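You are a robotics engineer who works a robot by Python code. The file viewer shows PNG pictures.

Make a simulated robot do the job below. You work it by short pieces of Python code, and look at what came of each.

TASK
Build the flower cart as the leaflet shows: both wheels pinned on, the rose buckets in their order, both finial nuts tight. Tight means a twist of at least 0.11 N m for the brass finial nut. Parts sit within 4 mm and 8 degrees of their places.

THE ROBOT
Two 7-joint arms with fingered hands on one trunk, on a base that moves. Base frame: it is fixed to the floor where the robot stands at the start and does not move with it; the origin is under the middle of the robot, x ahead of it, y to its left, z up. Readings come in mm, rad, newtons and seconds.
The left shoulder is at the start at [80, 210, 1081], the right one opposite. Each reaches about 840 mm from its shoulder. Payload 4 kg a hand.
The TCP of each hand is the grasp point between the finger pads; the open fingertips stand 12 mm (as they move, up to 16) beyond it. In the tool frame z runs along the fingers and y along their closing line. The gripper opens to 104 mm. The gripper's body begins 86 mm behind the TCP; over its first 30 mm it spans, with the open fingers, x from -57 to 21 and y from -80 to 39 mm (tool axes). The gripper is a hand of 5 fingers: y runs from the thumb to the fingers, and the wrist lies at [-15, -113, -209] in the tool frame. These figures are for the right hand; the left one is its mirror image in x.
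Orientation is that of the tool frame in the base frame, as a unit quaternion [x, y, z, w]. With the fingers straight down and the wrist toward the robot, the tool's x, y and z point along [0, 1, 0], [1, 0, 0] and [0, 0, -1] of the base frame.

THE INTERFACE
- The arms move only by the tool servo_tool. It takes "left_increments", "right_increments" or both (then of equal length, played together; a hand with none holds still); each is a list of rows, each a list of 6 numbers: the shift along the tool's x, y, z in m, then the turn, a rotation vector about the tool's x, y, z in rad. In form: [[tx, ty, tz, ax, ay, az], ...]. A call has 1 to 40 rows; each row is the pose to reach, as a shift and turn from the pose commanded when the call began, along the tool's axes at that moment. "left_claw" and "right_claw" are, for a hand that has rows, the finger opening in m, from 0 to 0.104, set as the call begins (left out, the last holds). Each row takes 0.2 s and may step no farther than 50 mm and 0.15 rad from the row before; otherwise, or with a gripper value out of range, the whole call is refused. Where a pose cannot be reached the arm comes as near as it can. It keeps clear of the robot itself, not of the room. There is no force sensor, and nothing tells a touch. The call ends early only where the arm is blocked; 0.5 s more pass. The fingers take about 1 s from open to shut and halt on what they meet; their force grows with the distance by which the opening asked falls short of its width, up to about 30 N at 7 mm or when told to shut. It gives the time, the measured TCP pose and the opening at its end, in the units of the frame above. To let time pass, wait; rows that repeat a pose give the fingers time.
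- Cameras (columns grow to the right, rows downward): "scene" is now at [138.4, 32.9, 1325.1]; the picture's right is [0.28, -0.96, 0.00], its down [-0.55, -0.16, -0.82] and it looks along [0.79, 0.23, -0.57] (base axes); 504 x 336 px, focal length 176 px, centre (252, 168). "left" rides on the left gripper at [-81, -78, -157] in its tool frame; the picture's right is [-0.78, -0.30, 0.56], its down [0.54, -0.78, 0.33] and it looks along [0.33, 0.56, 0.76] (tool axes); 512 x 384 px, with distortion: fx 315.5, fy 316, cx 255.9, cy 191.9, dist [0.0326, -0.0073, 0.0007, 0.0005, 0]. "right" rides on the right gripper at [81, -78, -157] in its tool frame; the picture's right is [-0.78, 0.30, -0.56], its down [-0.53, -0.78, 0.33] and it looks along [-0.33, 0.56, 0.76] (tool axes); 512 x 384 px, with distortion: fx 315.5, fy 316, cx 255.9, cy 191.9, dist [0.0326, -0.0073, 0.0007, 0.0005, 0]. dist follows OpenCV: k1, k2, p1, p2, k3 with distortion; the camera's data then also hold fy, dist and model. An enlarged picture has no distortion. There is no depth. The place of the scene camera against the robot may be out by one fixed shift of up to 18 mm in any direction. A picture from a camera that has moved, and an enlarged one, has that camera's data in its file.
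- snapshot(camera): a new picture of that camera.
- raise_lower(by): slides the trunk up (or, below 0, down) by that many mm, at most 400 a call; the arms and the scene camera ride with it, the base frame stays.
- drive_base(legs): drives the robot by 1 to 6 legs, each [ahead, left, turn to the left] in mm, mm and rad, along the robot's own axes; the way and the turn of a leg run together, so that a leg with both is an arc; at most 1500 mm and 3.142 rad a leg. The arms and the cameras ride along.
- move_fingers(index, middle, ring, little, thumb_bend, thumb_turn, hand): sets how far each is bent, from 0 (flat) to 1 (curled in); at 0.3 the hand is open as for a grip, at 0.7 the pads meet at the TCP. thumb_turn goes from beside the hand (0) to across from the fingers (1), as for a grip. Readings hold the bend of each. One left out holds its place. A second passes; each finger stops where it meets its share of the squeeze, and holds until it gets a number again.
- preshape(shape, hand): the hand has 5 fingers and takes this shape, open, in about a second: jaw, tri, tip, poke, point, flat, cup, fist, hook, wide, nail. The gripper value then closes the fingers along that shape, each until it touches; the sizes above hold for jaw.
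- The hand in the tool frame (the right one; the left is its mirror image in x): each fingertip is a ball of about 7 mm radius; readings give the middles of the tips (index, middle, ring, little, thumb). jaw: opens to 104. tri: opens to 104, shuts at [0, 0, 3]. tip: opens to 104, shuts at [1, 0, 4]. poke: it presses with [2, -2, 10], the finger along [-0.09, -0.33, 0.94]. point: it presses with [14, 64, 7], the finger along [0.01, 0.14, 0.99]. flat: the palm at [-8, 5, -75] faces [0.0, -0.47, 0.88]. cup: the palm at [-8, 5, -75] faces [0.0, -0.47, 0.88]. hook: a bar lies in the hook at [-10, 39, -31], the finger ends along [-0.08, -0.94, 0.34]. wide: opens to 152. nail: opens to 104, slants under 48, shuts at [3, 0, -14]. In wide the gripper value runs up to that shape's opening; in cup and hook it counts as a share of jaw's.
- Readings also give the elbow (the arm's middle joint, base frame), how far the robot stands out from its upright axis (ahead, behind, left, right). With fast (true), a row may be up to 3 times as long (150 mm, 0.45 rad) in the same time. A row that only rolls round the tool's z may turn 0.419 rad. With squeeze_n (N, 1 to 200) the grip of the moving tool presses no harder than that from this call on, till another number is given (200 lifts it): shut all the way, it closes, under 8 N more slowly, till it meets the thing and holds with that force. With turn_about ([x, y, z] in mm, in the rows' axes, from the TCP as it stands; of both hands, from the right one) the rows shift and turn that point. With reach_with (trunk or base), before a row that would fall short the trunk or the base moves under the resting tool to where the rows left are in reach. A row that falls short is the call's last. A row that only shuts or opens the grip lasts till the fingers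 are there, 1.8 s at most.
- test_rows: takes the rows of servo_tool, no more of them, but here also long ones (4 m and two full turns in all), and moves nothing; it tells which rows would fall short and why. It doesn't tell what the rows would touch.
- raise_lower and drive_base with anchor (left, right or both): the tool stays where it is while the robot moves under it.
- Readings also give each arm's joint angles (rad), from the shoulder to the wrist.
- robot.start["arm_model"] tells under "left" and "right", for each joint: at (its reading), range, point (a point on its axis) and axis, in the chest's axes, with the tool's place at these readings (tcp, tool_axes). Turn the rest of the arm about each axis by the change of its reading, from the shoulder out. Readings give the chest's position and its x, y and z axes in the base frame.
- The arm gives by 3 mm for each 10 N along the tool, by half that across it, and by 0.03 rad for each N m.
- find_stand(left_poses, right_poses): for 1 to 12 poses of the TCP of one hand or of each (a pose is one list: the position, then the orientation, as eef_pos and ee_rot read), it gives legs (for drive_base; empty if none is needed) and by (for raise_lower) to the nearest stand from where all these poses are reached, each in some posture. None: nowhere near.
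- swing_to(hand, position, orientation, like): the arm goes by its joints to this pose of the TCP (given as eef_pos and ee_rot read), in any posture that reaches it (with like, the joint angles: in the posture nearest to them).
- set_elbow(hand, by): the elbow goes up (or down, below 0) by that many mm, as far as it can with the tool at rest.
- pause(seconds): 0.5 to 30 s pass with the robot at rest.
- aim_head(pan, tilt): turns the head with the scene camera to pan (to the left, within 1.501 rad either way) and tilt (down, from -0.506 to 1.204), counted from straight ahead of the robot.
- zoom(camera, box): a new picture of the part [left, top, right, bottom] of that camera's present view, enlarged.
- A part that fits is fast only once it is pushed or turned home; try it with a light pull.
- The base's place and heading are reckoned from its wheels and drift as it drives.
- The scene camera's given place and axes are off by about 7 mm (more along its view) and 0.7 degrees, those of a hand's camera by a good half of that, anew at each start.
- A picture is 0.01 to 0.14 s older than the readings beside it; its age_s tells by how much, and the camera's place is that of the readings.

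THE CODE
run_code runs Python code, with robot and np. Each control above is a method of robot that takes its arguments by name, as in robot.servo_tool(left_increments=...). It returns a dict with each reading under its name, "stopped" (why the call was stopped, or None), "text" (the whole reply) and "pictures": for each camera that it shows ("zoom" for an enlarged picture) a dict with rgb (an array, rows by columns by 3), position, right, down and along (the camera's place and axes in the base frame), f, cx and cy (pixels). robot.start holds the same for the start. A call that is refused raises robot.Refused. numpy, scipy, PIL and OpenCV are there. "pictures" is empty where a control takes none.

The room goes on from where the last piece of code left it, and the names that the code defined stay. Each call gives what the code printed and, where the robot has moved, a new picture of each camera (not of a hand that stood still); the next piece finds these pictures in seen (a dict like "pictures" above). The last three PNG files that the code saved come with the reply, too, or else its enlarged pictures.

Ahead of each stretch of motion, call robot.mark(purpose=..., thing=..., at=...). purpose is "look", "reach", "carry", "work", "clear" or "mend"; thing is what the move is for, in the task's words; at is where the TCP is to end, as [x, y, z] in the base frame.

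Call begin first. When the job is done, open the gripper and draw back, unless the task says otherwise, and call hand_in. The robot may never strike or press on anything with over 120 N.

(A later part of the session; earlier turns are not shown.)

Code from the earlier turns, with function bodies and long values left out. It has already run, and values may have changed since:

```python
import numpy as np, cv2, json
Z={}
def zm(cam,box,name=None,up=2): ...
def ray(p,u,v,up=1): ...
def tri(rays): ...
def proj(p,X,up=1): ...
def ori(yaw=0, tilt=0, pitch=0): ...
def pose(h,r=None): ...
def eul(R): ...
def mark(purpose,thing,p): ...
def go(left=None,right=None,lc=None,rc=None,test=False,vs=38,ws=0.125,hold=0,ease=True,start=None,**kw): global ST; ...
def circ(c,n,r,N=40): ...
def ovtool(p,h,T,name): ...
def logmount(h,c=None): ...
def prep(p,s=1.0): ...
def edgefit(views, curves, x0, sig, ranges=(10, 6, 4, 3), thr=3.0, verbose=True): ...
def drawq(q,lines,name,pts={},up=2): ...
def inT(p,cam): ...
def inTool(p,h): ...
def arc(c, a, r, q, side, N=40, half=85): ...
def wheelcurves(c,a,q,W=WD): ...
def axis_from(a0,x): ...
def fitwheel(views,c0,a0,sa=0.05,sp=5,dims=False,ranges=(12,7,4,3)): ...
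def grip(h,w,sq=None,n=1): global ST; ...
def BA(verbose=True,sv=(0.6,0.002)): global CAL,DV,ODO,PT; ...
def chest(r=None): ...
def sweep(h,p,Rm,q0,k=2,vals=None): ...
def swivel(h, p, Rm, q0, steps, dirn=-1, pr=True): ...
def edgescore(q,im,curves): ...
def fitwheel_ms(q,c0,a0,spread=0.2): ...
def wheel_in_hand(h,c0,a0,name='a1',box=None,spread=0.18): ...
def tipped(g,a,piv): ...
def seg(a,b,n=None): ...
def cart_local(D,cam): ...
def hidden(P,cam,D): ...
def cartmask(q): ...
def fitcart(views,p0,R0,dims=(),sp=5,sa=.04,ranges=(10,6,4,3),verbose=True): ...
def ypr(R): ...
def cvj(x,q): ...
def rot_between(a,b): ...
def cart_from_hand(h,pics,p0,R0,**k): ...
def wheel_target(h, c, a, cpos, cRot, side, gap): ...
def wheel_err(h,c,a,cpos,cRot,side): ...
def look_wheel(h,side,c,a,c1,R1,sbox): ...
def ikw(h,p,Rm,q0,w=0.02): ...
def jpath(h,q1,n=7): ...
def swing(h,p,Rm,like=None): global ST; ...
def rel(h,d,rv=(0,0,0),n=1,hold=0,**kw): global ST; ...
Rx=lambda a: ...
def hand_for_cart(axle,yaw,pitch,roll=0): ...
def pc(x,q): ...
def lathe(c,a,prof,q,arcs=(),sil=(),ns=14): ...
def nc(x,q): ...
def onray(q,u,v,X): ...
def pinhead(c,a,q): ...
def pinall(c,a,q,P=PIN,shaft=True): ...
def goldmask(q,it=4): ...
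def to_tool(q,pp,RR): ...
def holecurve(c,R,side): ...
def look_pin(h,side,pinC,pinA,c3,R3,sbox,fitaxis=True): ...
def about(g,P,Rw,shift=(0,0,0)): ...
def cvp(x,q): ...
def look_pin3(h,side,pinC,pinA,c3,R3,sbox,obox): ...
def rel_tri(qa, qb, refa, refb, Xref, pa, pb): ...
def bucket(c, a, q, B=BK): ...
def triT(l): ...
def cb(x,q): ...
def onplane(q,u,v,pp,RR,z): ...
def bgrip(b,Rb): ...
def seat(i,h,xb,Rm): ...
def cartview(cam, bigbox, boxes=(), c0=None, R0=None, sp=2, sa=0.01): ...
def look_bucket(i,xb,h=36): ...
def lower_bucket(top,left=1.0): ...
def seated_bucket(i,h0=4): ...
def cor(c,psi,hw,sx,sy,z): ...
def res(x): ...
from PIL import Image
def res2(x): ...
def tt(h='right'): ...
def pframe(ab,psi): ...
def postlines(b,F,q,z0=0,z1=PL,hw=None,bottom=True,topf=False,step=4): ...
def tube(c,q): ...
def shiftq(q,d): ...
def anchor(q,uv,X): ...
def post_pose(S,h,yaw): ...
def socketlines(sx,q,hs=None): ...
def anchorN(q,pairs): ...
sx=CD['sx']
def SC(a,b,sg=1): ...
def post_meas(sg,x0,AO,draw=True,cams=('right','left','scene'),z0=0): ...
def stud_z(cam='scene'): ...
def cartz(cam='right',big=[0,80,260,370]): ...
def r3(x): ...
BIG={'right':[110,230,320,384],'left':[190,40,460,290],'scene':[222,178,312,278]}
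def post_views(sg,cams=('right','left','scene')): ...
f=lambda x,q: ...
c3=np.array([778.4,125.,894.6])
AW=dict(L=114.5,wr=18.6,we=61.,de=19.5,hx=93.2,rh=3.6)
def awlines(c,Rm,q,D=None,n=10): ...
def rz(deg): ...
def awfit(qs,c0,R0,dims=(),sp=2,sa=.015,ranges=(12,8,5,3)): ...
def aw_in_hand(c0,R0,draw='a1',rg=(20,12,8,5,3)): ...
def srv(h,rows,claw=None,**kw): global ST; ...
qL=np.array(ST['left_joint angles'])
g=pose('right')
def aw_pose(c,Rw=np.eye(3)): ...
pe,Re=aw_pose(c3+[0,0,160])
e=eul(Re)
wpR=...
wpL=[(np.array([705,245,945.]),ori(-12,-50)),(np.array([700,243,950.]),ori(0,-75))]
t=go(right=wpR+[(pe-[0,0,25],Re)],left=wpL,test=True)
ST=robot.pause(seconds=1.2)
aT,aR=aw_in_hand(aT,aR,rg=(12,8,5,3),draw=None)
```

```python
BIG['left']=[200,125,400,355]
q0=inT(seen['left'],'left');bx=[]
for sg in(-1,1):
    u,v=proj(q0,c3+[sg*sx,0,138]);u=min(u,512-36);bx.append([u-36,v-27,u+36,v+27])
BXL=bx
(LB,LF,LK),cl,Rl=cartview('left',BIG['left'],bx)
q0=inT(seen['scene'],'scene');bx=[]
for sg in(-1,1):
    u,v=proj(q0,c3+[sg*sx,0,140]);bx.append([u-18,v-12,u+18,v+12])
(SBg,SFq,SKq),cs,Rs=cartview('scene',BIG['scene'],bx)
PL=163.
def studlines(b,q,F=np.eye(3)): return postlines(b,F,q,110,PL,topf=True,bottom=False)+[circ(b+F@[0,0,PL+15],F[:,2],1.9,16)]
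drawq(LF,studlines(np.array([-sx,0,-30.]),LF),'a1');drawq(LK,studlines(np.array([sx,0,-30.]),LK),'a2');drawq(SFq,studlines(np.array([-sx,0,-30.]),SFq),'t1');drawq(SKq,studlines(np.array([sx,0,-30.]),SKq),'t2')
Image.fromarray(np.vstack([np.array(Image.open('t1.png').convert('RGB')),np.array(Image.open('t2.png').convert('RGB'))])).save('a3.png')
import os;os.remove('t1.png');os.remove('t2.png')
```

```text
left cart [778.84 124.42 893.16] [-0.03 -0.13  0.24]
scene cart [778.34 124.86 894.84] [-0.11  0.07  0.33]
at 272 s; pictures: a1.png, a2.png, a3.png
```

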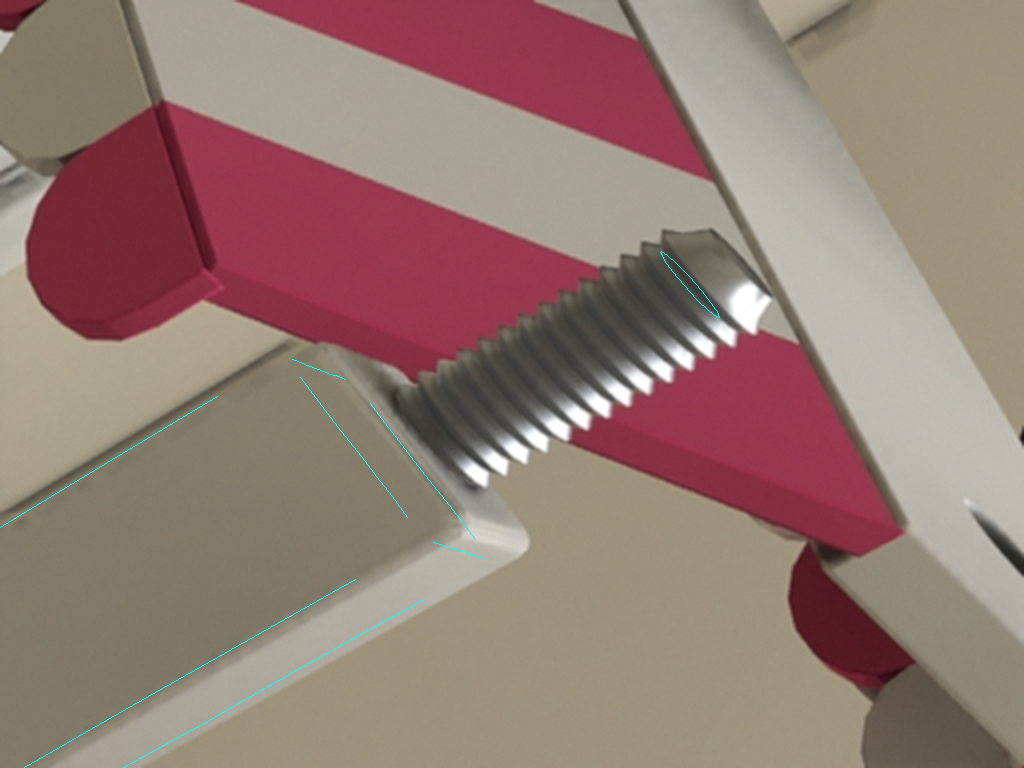

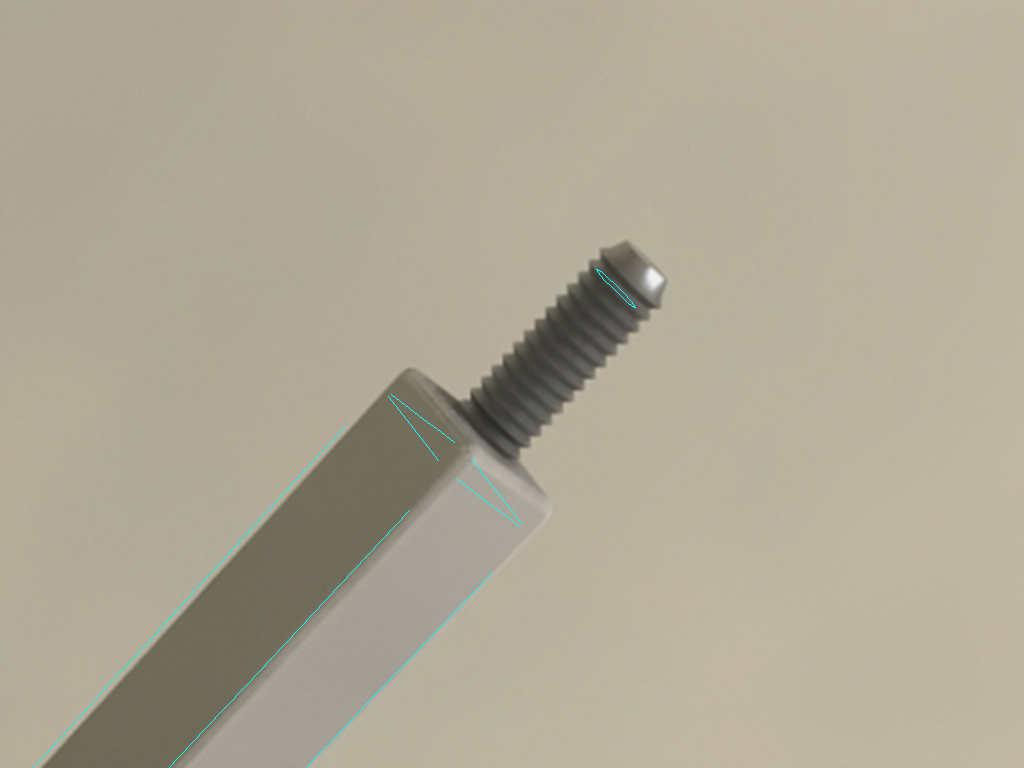

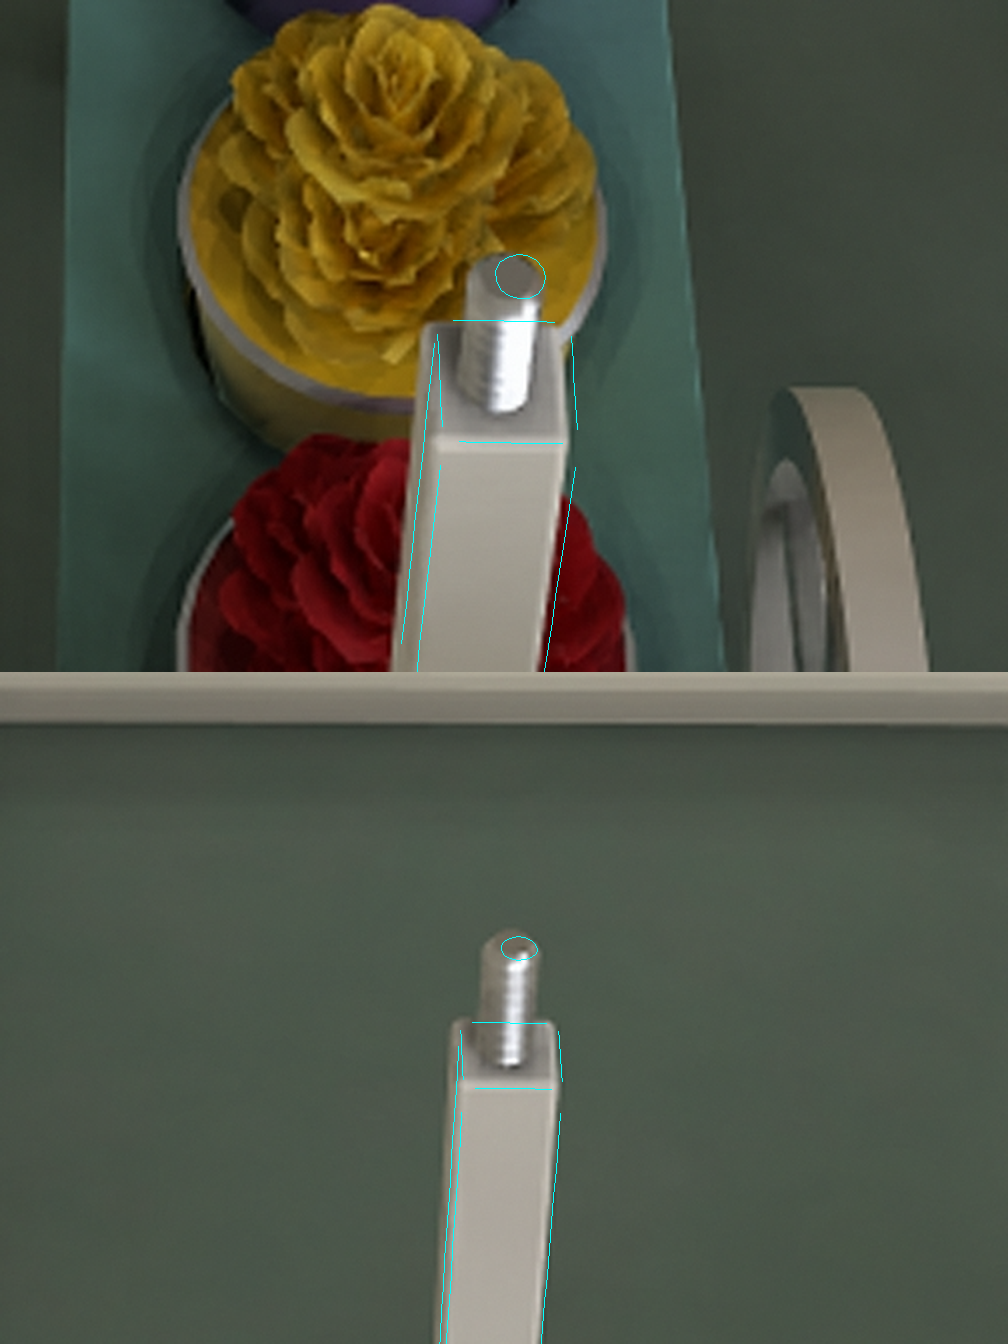

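```python
tF=tri([ray(LF,742,263,2),ray(SFq,505,277,2)]);tK=tri([ray(LK,647,260,2),ray(SKq,511,272,2)]);print(tF,tK)
tF=tF[0] if isinstance(tF,tuple) else tF;tK=tK[0] if isinstance(tK,tuple) else tK
print(np.linalg.norm(tK-tF))
# keep the extrinsics of both still cameras, in the cart frame
CFR={'left':(cl,Rl),'scene':(cs,Rs)}
def cq(cam,box):
    cc,Rc=CFR[cam];return to_tool(inT(zm(cam,box),cam),cc,Rc)
t_=cq('left',BXL[0]);print(t_['position']-LF['position'])
REF={'scene':cq('scene',[235,232,295,272]),'left':cq('left',[250,255,370,345])}
cW=c3+(tF+tK)/2;print(cW)
pe,Re=aw_pose(cW+[0,0,4+7]);e=eul(Re);print(pe,e)
wpR=[(np.array([768,-20,1066.]),ori(75,e[1],e[2])),(pe+[-2,-35,36],Re),(pe+[0,0,32],Re,18),(pe,Re,10)]
t=go(right=wpR+[(pe-[0,0,25],Re)],test=True);print(t['text'][:40])
if 'every row' in t['text']: go(right=wpR,vs=30,ws=.1)
aT,aR=aw_in_hand(aT,aR,rg=(12,8,5,3),draw=None)
```

```text
(array([-94.4 ,   1.45, 150.22]), array([0.36, 0.36])) (array([ 91.52,   1.25, 150.56]), array([0.31, 0.31]))
185.91702527190728
[0. 0. 0.]
[ 776.96  126.35 1044.99]
[ 774.4   126.41 1033.09] [91.1   2.79  1.65]
15 rows: every row is in reach
right fingertips at the last pose, as now bent (base frame): [[629.0, 478.0, 1011.0], [644.0, 485.0, 1009.0], [661.0, 491.0, 1012.0], [678.0, 491.0, 1028.0], [690.0, 359.0, 1009.0]]
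every row is in reach
right fingertips a
16 rows
right [ 773.   126.  1032.9] [91.4  2.9  1.4] w 115.8 q [ 0.56  1.4  -1.1   1.6   1.8  -1.49 -0.52] elb [ 666. -224. 1099.]
  err [-1.4 -0.5 -0.2] [-0.21  0.06  0.28]
edges 277 inliers 249 med 0.19
in tool [ -1.72   0.17 -22.1 ] [-178.4    -3.26    0.98]
tips [[10.0, -65.1, -18.8], [-6.7, -66.4, -21.6], [-24.2, -66.2, -18.6], [-39.9, -58.5, -2.5], [1.7, 66.7, -21.9]]
at 276 s; pictures: scene, right, 613_zoom.png, 614_zoom.png, 617_zoom.png
```

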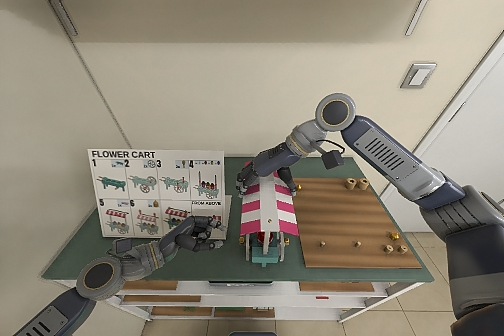

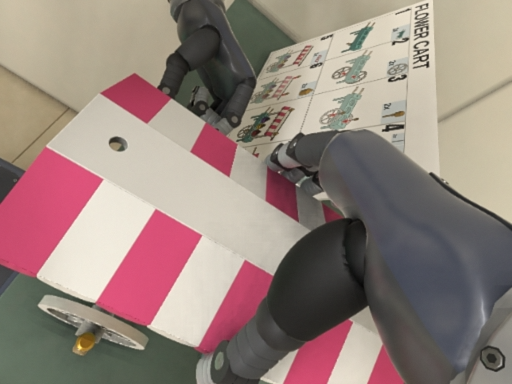

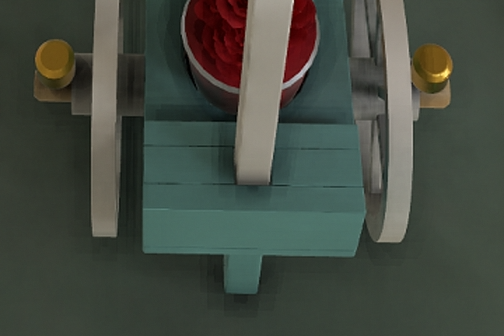

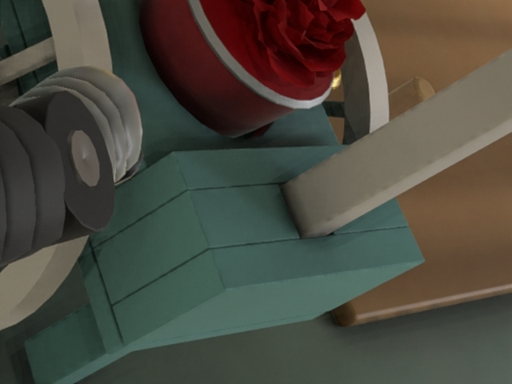

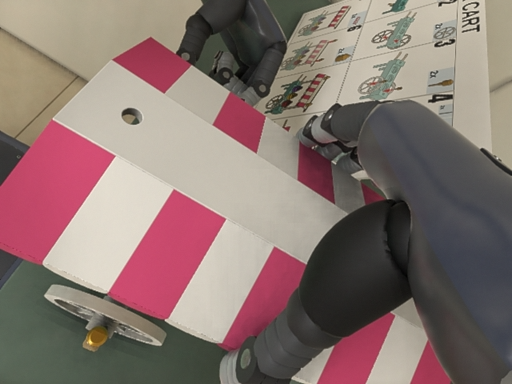

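```python
import cv2
RBOX={'scene':[235,232,295,272],'left':[250,255,370,345]}
ROI={'scene':(slice(185,300),slice(130,375)),'left':(slice(200,375),slice(40,430))}
def cam_now(cam,boxes):
    # pictures in the cart frame; the camera is re-tied to the cart's front by image shift
    r0=REF[cam];q=zm(cam,RBOX[cam])
    g=lambda im:cv2.GaussianBlur(cv2.cvtColor(im,cv2.COLOR_RGB2GRAY).astype(np.float32),(0,0),1.)
    a,b=g(r0['rgb']),g(q['rgb']);m=np.zeros(a.shape,np.uint8);m[ROI[cam]]=255
    W=np.eye(2,3,dtype=np.float32)
    sh=cv2.phaseCorrelate(a[ROI[cam]].copy(),b[ROI[cam]].copy())[0];W[:,2]=sh
    cc_,W=cv2.findTransformECC(a,b,W,cv2.MOTION_TRANSLATION,(3,100,1e-6),m,3);du,dv=W[:,2]
    depth=(np.array([-100,0,-10.])-r0['position'])@r0['along']
    d=-(du*r0['right']+dv*r0['down'])*depth/r0['f'];print(cam,'shift px',du,dv,'mm',d,round(cc_,3))
    qc=to_tool(inT(q,cam),*CFR[cam])
    A0=np.c_[r0['right'],r0['down'],r0['along']];A1=np.c_[qc['right'],qc['down'],qc['along']];M=A0@A1.T
    out=[]
    for bx in boxes:
        z=cq(cam,bx);z['position']=r0['position']+d
        for k in('right','down','along'):z[k]=M@z[k]
        out.append(z)
    return out
def aw_now(c0,R0,rg=(16,10,6,4,3)):
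    qs,=cam_now('scene',[[215,160,335,240]]);ql,=cam_now('left',[[225,10,512,290]])
    c,Rm,_=awfit([qs,ql],c0,R0,sp=3,sa=.02,ranges=rg)
    hF=c+Rm@[AW['hx'],0,-4];hK=c+Rm@[-AW['hx'],0,-4]
    print('front hole - stud tip',hF-tF,' back',hK-tK,' roll',np.degrees(Rm[2,1]))
    drawq(qs,awlines(c,Rm,qs),'a1');drawq(ql,awlines(c,Rm,ql),'a2');return c,Rm,hF-tF,hK-tK
pp,RR=pose('right')
cw,Rw,eF,eK=aw_now(pp+RR@aT-c3,RR@aR)
zm('right',[95,125,143,161],'a3')
```

```text
scene shift px 1.3337754 3.552259 mm [0.75 0.45 0.85] 0.963
left shift px -0.083458126 0.3768498 mm [0.06 0.   0.06] 0.887
edges 612 inliers 416 med 0.62
front hole - stud tip [-2.84 -1.26  5.33]  back [-1.96 -0.17  6.09]  roll -0.1866753765503435
at 276 s; pictures: a1.png, a2.png, a3.png
```

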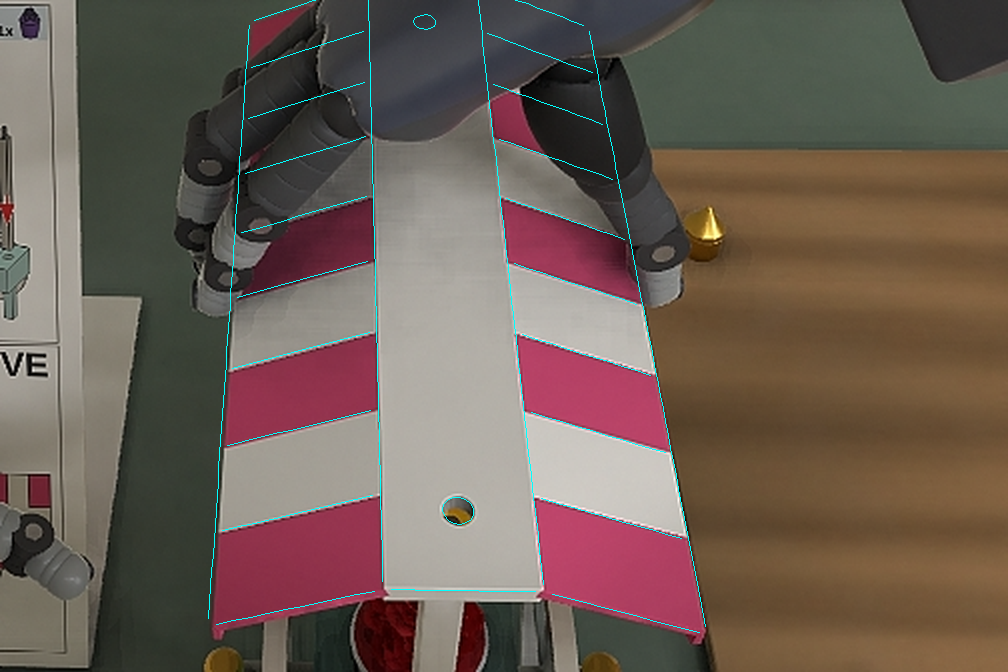

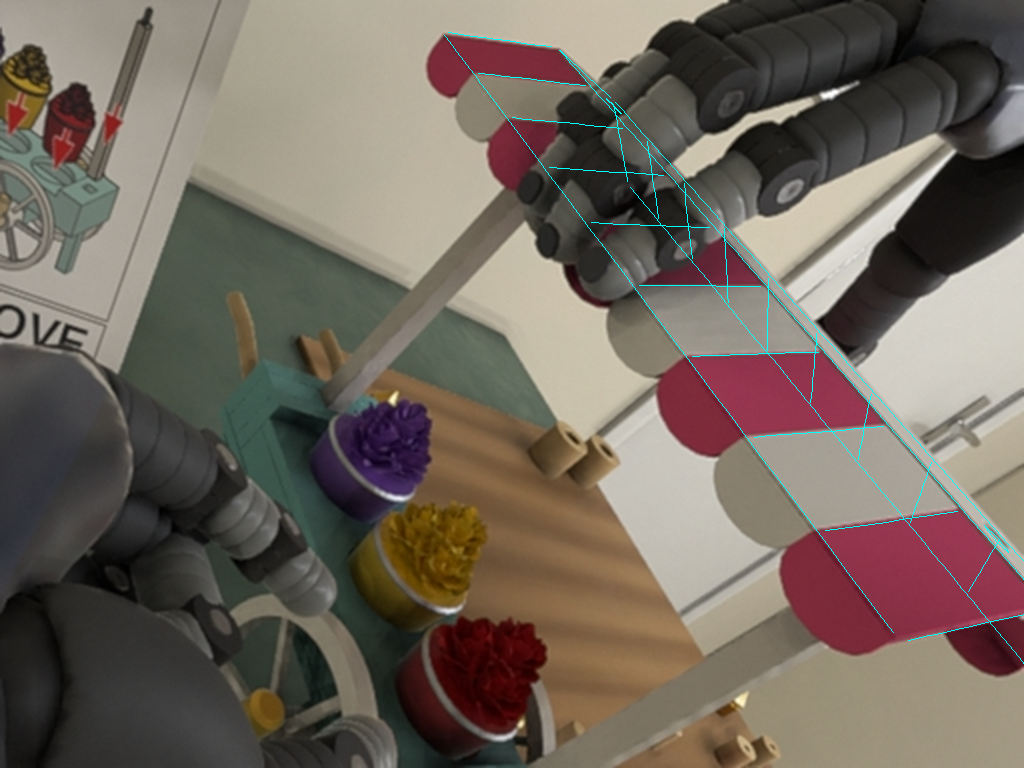

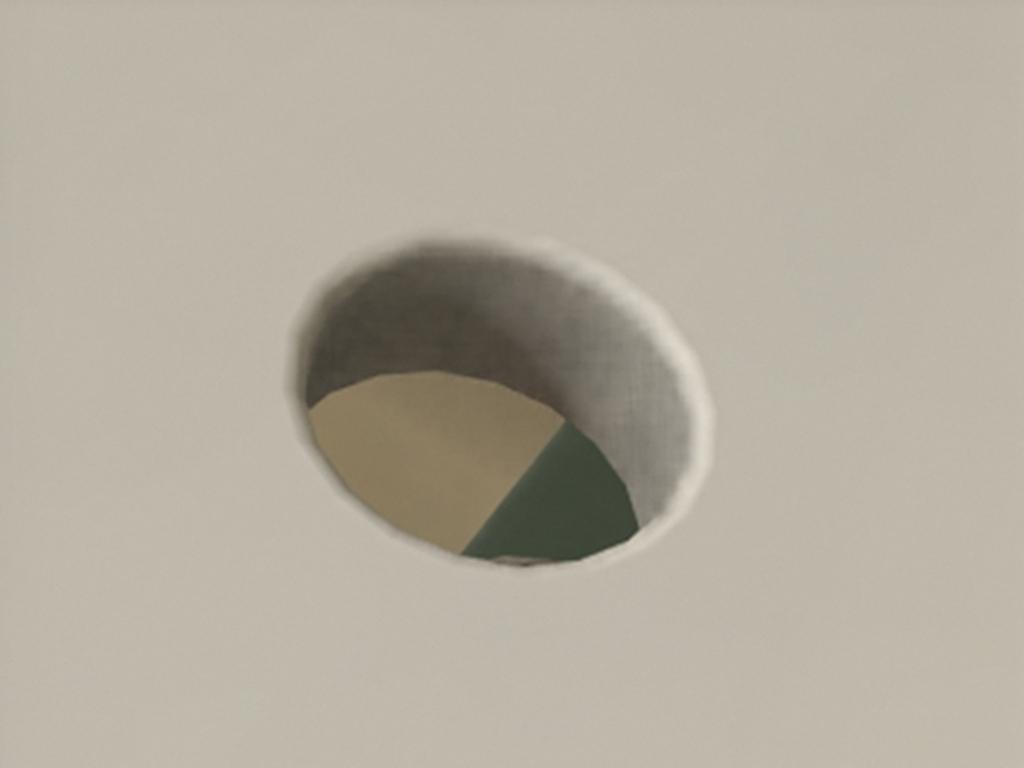

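```python
g=pose('right');g1=about(g,c3+cw,rz(-.34),np.array([2.4,.7,-4.2]))
go(right=[(g1[0],g1[1],3)],ease=False,hold=1)
cw,Rw,eF,eK=aw_now(cw+[2.4,.7,-4.2],rz(-.34)@Rw,rg=(8,5,4,3))
zm('right',[95,125,143,161],'a3')
q0=inT(robot.snapshot(camera='scene')['pictures']['scene'],'scene');u,v=proj(q0,c3+tF)
zm('scene',[u-12,v-8,u+12,v+8],'a1')
```

```text
2 rows
right [ 775.6  125.3 1029.6] [90.8  2.9  1.3] w 115.8 q [ 0.56  1.4  -1.11  1.59  1.79 -1.48 -0.52] elb [ 668. -223. 1097.]
  err [ 0.1 -1.4  0.9] [-0.13  0.03 -0.24]
scene shift px 1.6369214 3.887124 mm [0.82 0.55 0.93] 0.963
left shift px 0.3243381 1.0183419 mm [0.19 0.09 0.09] 0.886
edges 601 inliers 439 med 0.48
front hole - stud tip [-1.04  0.41  2.64]  back [-0.16 -0.48  3.39]  roll 0.3040995925260996
at 277 s; pictures: scene, right, a2.png, a3.png, a1.png
```

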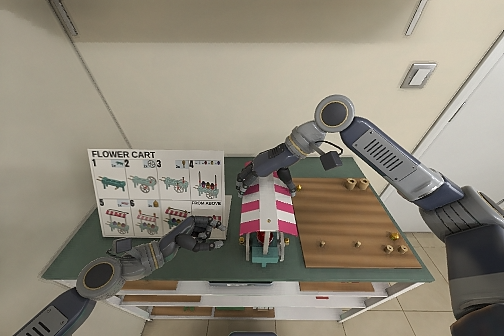

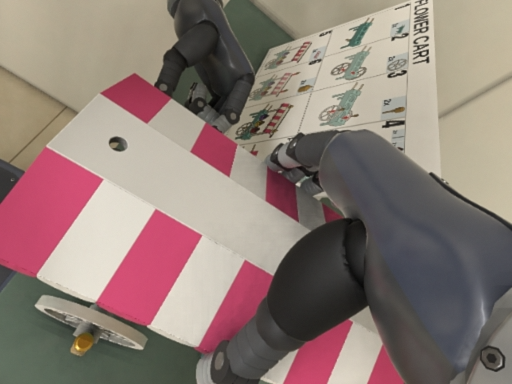

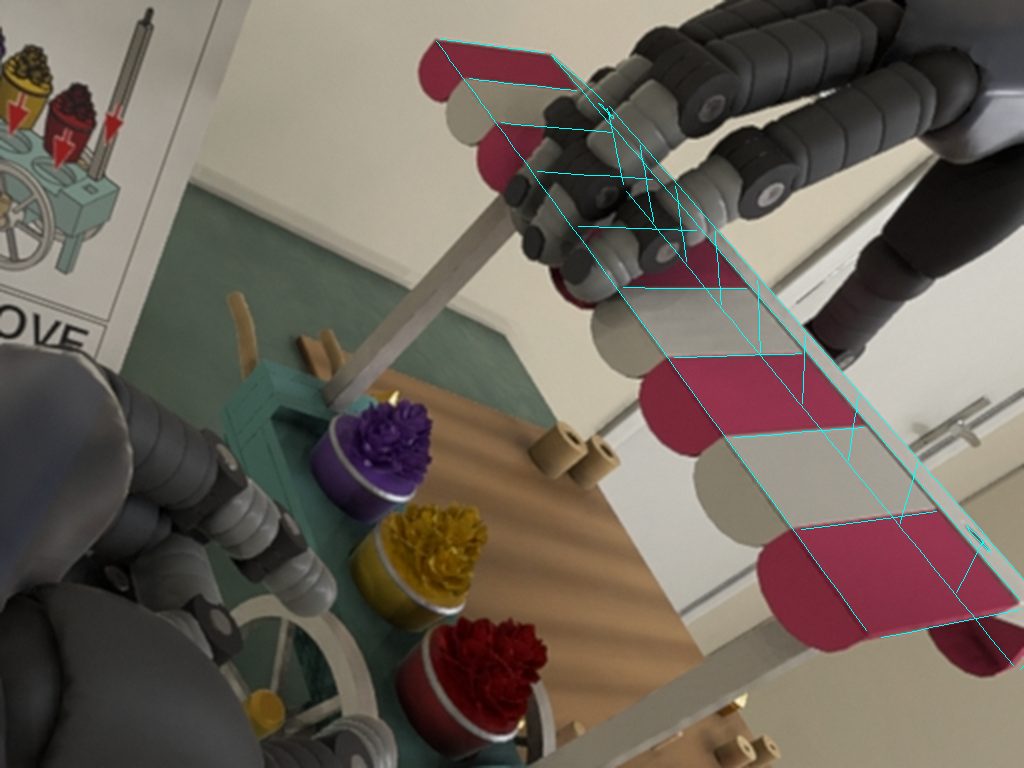

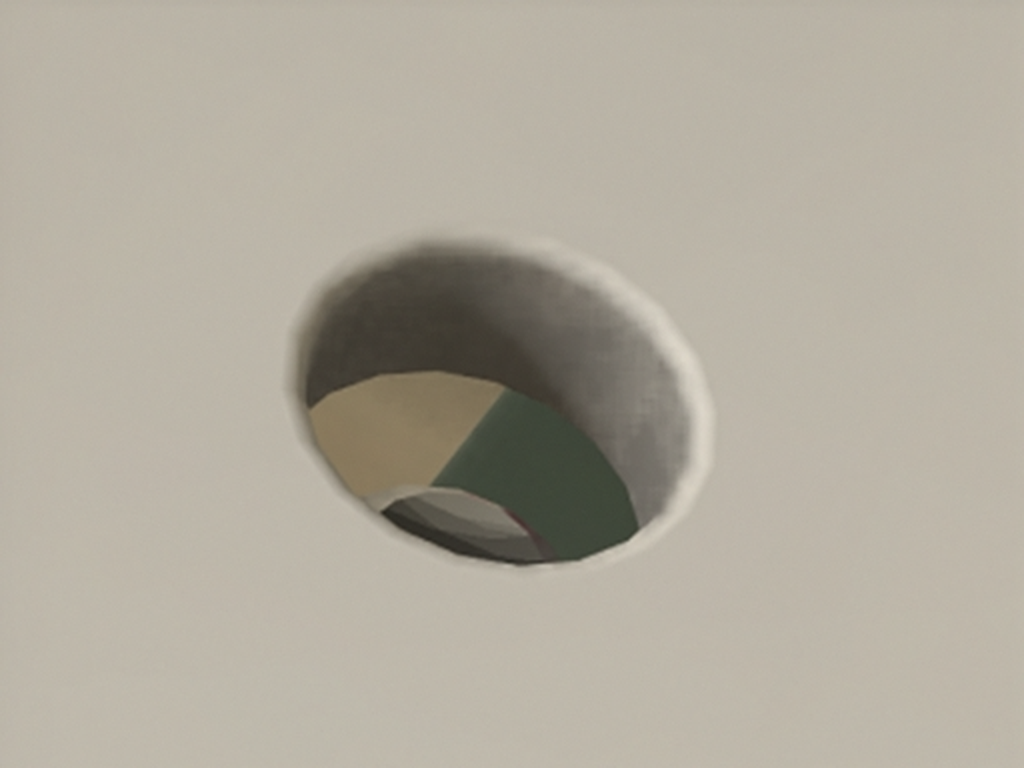

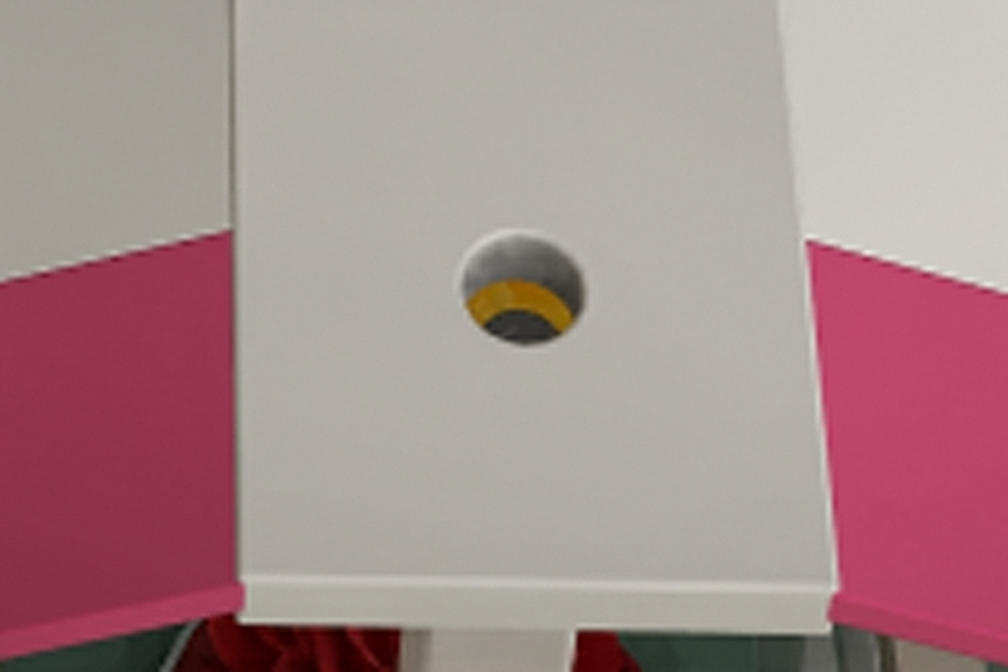

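```python
g=pose('right')
go(right=[(g[0]+[.6,0,-1],g[1],2),(g[0]+[.6,0,-9.5],g[1],2.2)],ease=False,hold=1)
cw,Rw,eF,eK=aw_now(cw+[.6,0,-9.5],Rw,rg=(16,10,6,4,3))
aT,aR=aw_in_hand(aT,aR,rg=(12,8,5,3),draw=None)
zm('right',[95,125,143,161],'a3')
```

```text
5 rows
right [ 776.   127.1 1020.1] [90.9  3.1  1.6] w 115.8 q [ 0.56  1.38 -1.12  1.6   1.78 -1.47 -0.53] elb [ 667. -225. 1093.]
  err [-0.2  1.8  0. ] [0.27 0.18 0.11]
scene shift px 1.5614201 3.6374133 mm [0.77 0.52 0.87] 0.963
left shift px -0.032426108 0.6854754 mm [0.11 0.02 0.09] 0.886
edges 641 inliers 458 med 0.51
front hole - stud tip [-0.17  0.65 -6.35]  back [ 0.71 -0.48 -5.46]  roll 0.2799295319688427
edges 275 inliers 240 med 0.2
in tool [ -0.44  -0.28 -23.05] [-178.31   -3.41    1.15]
tips [[9.1, -65.6, -19.7], [-7.7, -67.0, -22.5], [-25.2, -66.8, -19.5], [-40.9, -59.1, -3.6], [0.4, 66.2, -23.0]]
at 278 s; pictures: scene, right, a1.png, a2.png, a3.png
```

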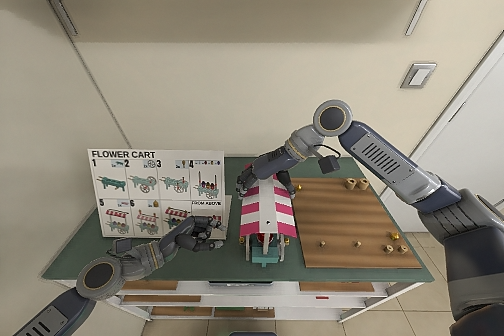

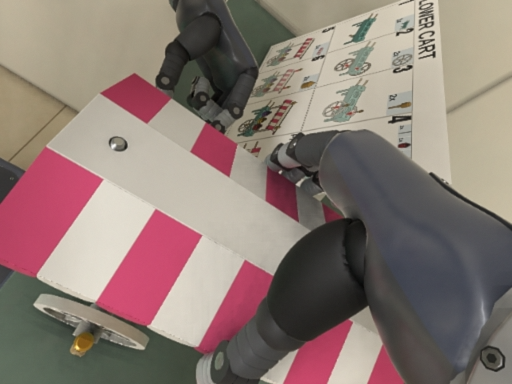

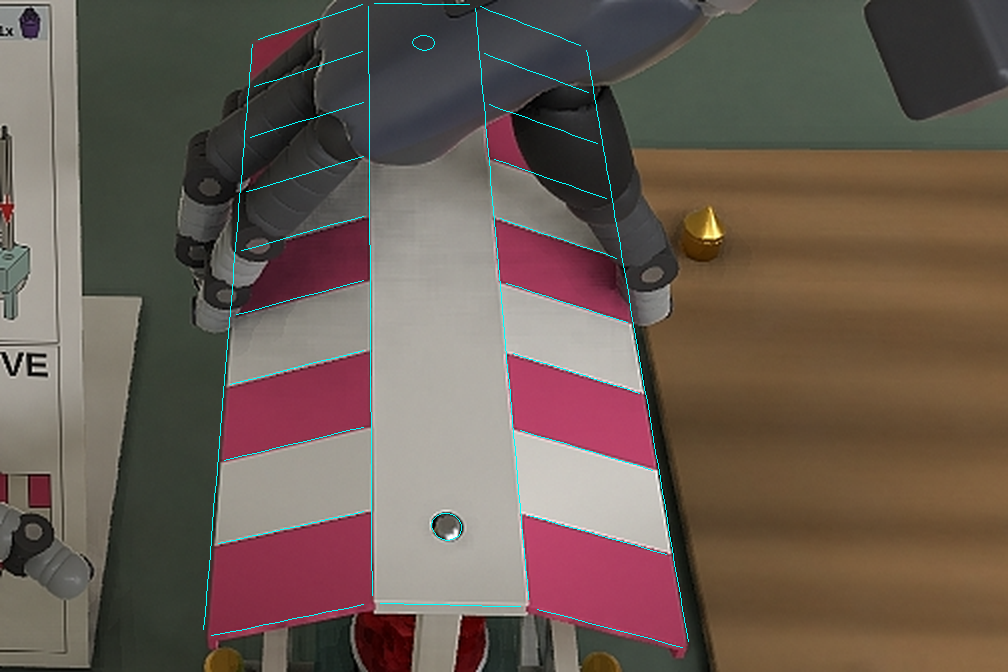

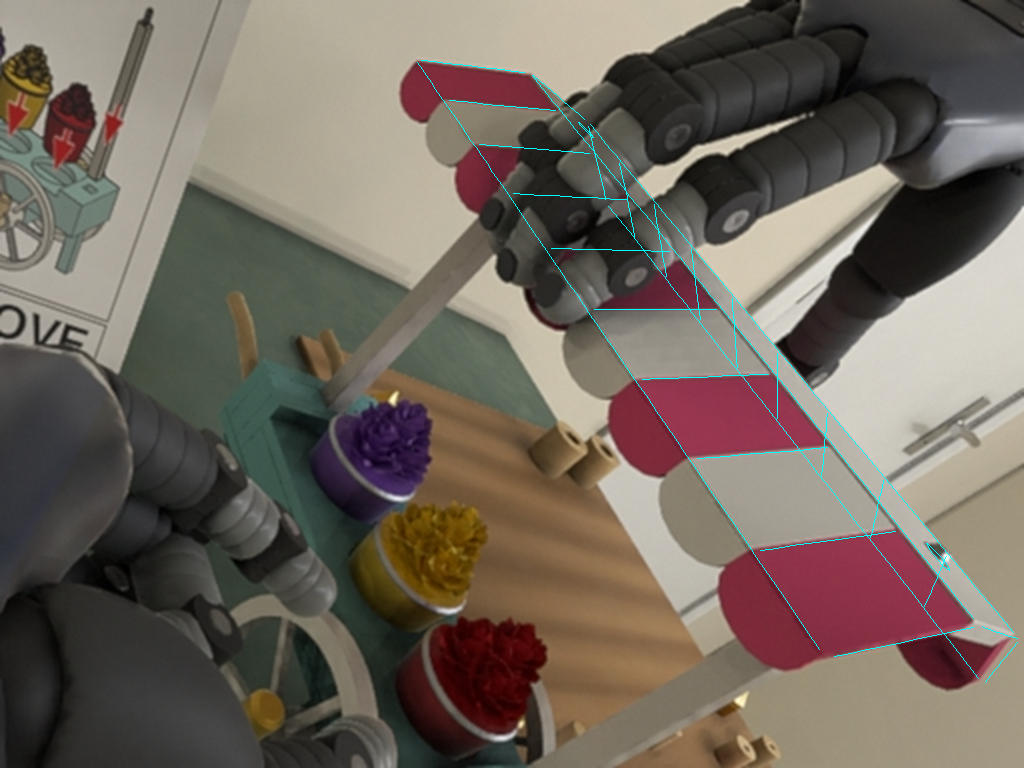

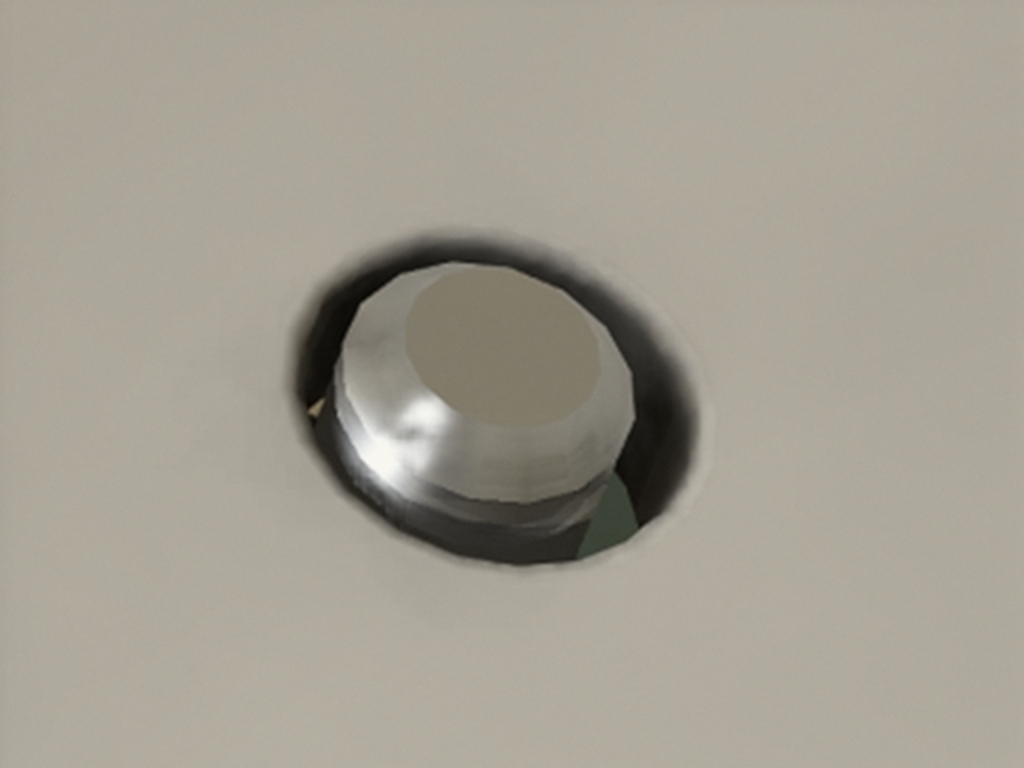

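```python
g=pose('right')
go(right=[(g[0]+[0,0,-8.2],g[1],2.2)],ease=False,hold=1)
cw,Rw,eF,eK=aw_now(cw+[0,0,-8],Rw,rg=(16,10,6,4,3))
aT,aR=aw_in_hand(aT,aR,rg=(12,8,5,3),draw=None)
zm('left',BXL[0],'a3')
```

```text
4 rows
right [ 776.2  127.  1011.1] [90.8  3.   1.3] w 118.1 q [ 0.56  1.36 -1.13  1.6   1.76 -1.46 -0.54] elb [ 660. -225. 1089.]
  err [ 0.2 -0.1 -0.8] [-0.25 -0.07 -0.11]
scene shift px 1.3227481 3.5281868 mm [0.75 0.44 0.85] 0.963
left shift px 0.07705381 0.72477335 mm [0.13 0.04 0.08] 0.884
edges 659 inliers 458 med 0.51
front hole - stud tip [ -0.45   2.19 -13.  ]  back [  0.42   0.44 -13.57]  roll 0.23937349456559429
edges 286 inliers 246 med 0.22
in tool [ -1.45   2.29 -24.91] [-178.49   -3.04    1.18]
tips [[10.1, -64.8, -19.8], [-6.9, -64.7, -24.0], [-23.7, -64.9, -21.8], [-39.9, -56.6, -5.3], [0.7, 67.7, -25.3]]
at 280 s; pictures: scene, right, a1.png, a2.png, a3.png
```

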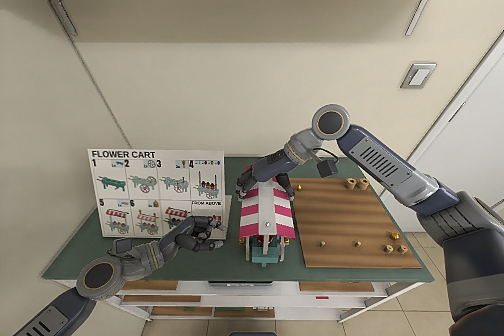

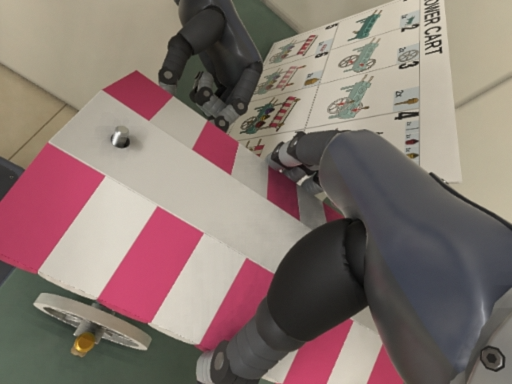

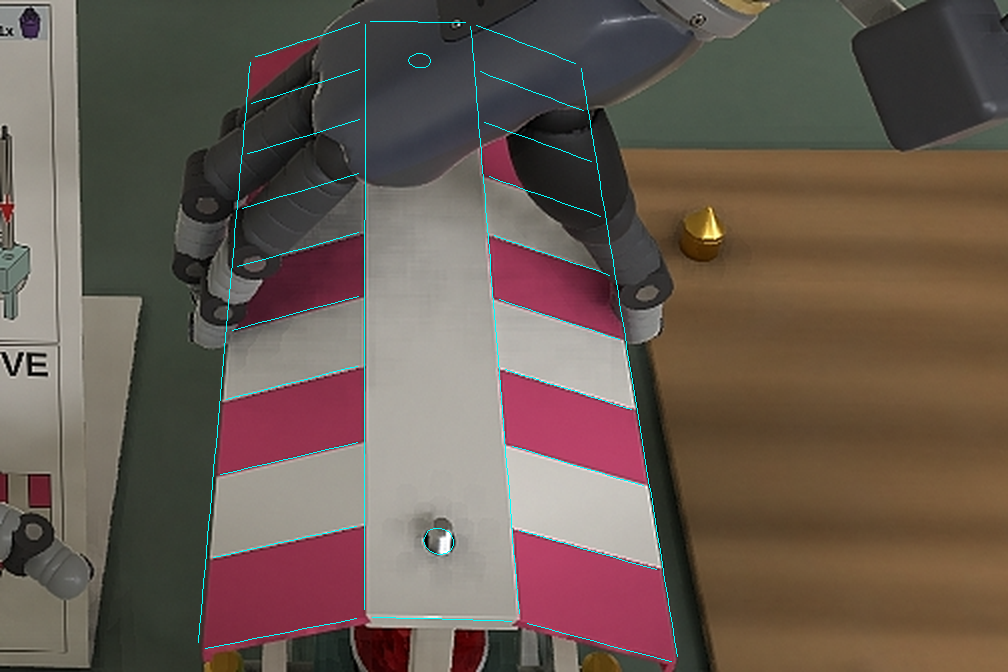

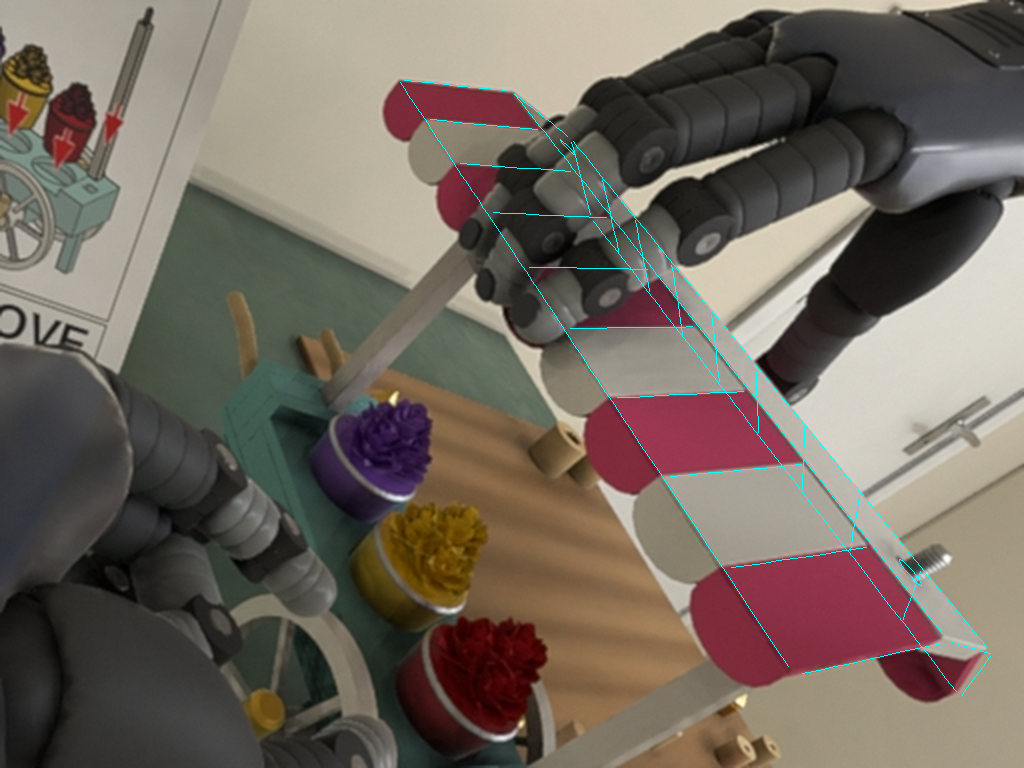

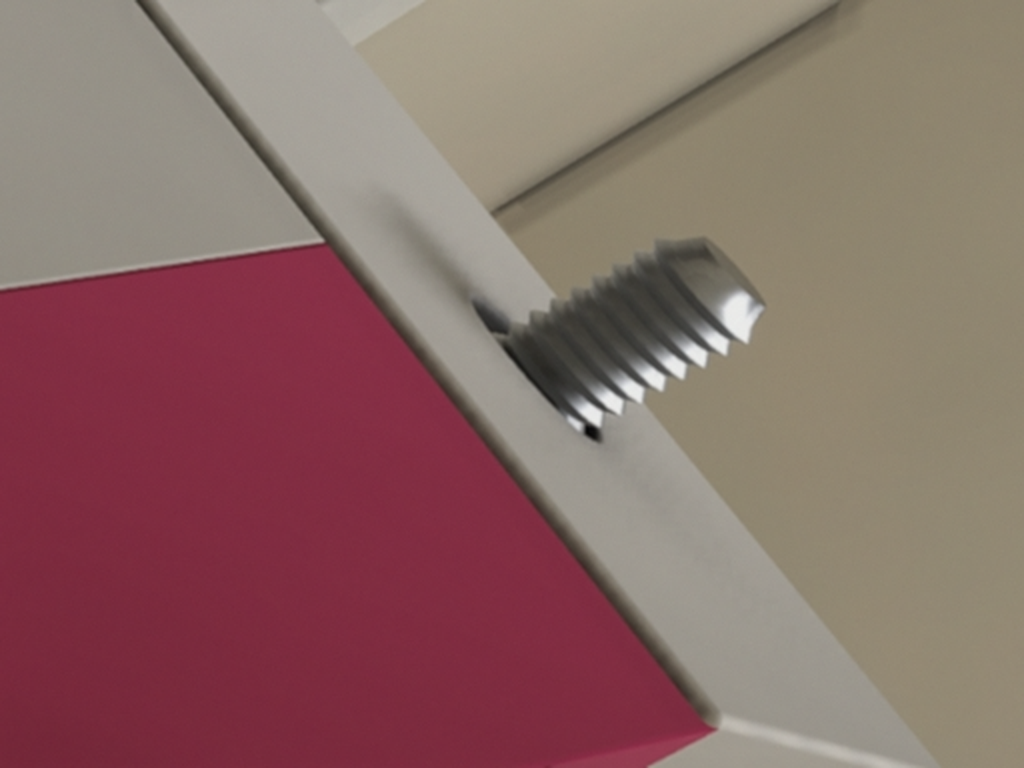

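```python
g=pose('right')
mark('clear','awning',g[0]+[0,0,62])
go(right=[(g[0]+[0,1,1],g[1])],ease=False,rc=142,hold=2)
go(right=[(g[0]+[0,1,22],g[1],11),(g[0]+[2,-3,62],ori(88,0,0),20)],ease=False)
ST=robot.preshape(shape='tri',hand='right')
NL=np.array([987.7,-33,807.5]);Rn=ori(55,0)
wp=[(np.array([880,10,1065.]),ori(72)),(np.array([965,-30,960.]),ori(58)),(NL+[0,0,68],Rn,20)]
t=go(right=wp+[(NL+[0,0,12],Rn)],test=True);print(t['text'][:40])
if 'every row' in t['text']:
    mark('reach','finial nut',NL+[0,0,14])
    go(right=wp,rc=38);print(tt())
```

```text
1 rows
right [ 776.   128.4 1013.3] [90.8  2.9  1.6] w 139.3 q [ 0.56  1.36 -1.13  1.6   1.76 -1.46 -0.54] elb [ 663. -223. 1091.]
  err [-0.2  0.4  1.2] [ 0.22 -0.04 -0.01]
4 rows
right [ 777.5  123.5 1073. ] [88.1 -0.2 -0.2] w 141.1 q [ 0.54  1.52 -1.04  1.6   1.81 -1.52 -0.43] elb [ 675. -222. 1134.]
  err [-0.7 -0.5 -0.1] [-0.16 -0.2   0.06]
16 rows: every row is in reach
right fingertips at the last pose, as now bent (base frame): [[925.0, 415.0, 815.0], [943.0, 417.0, 815.0], [945.0, 348.0, 873.0], [957.0, 344.0, 878.0], [908.0, 301.0, 818.0]]
every row is in reach
right fingertips a
14 rows
right [989.3 -31.6 875.1] [55.3  0.1 -0. ] w 37.2 q [ 0.58  1.24 -1.19  0.9   1.52 -1.17 -0.79] elb [ 650. -224. 1054.]
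  err [ 1.6  1.4 -0.4] [0.06 0.1  0.26]
[[7.2, 25.8, 4.5], [-8.4, 26.2, 4.6], [0.3, -26.5, 2.9]]
at 286 s; pictures: scene, right
```

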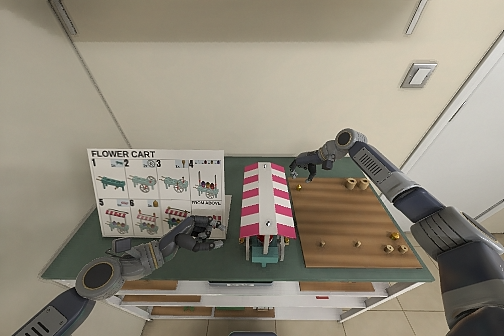

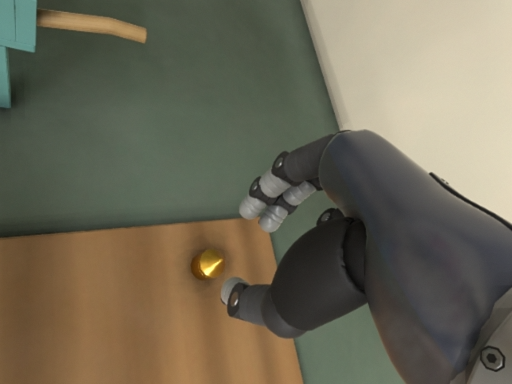

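```python
Z['R45']=zm('right',[180,243,236,285],'a1')
Z['S45']=zm('scene',[215,150,335,240],'a2')
Z['L45']=zm('left',[225,10,512,290],'a3')
q0=inT(seen['scene'],'scene');u,v=proj(q0,NL+[0,0,15]);Z['S45n']=zm('scene',[u-12,v-8,u+12,v+8])
print(inT(Z['R45'],'right')['position'])
```

```text
[ 878.7   -52.51 1035.08]
at 286 s; pictures: a1.png, a2.png, a3.png
```

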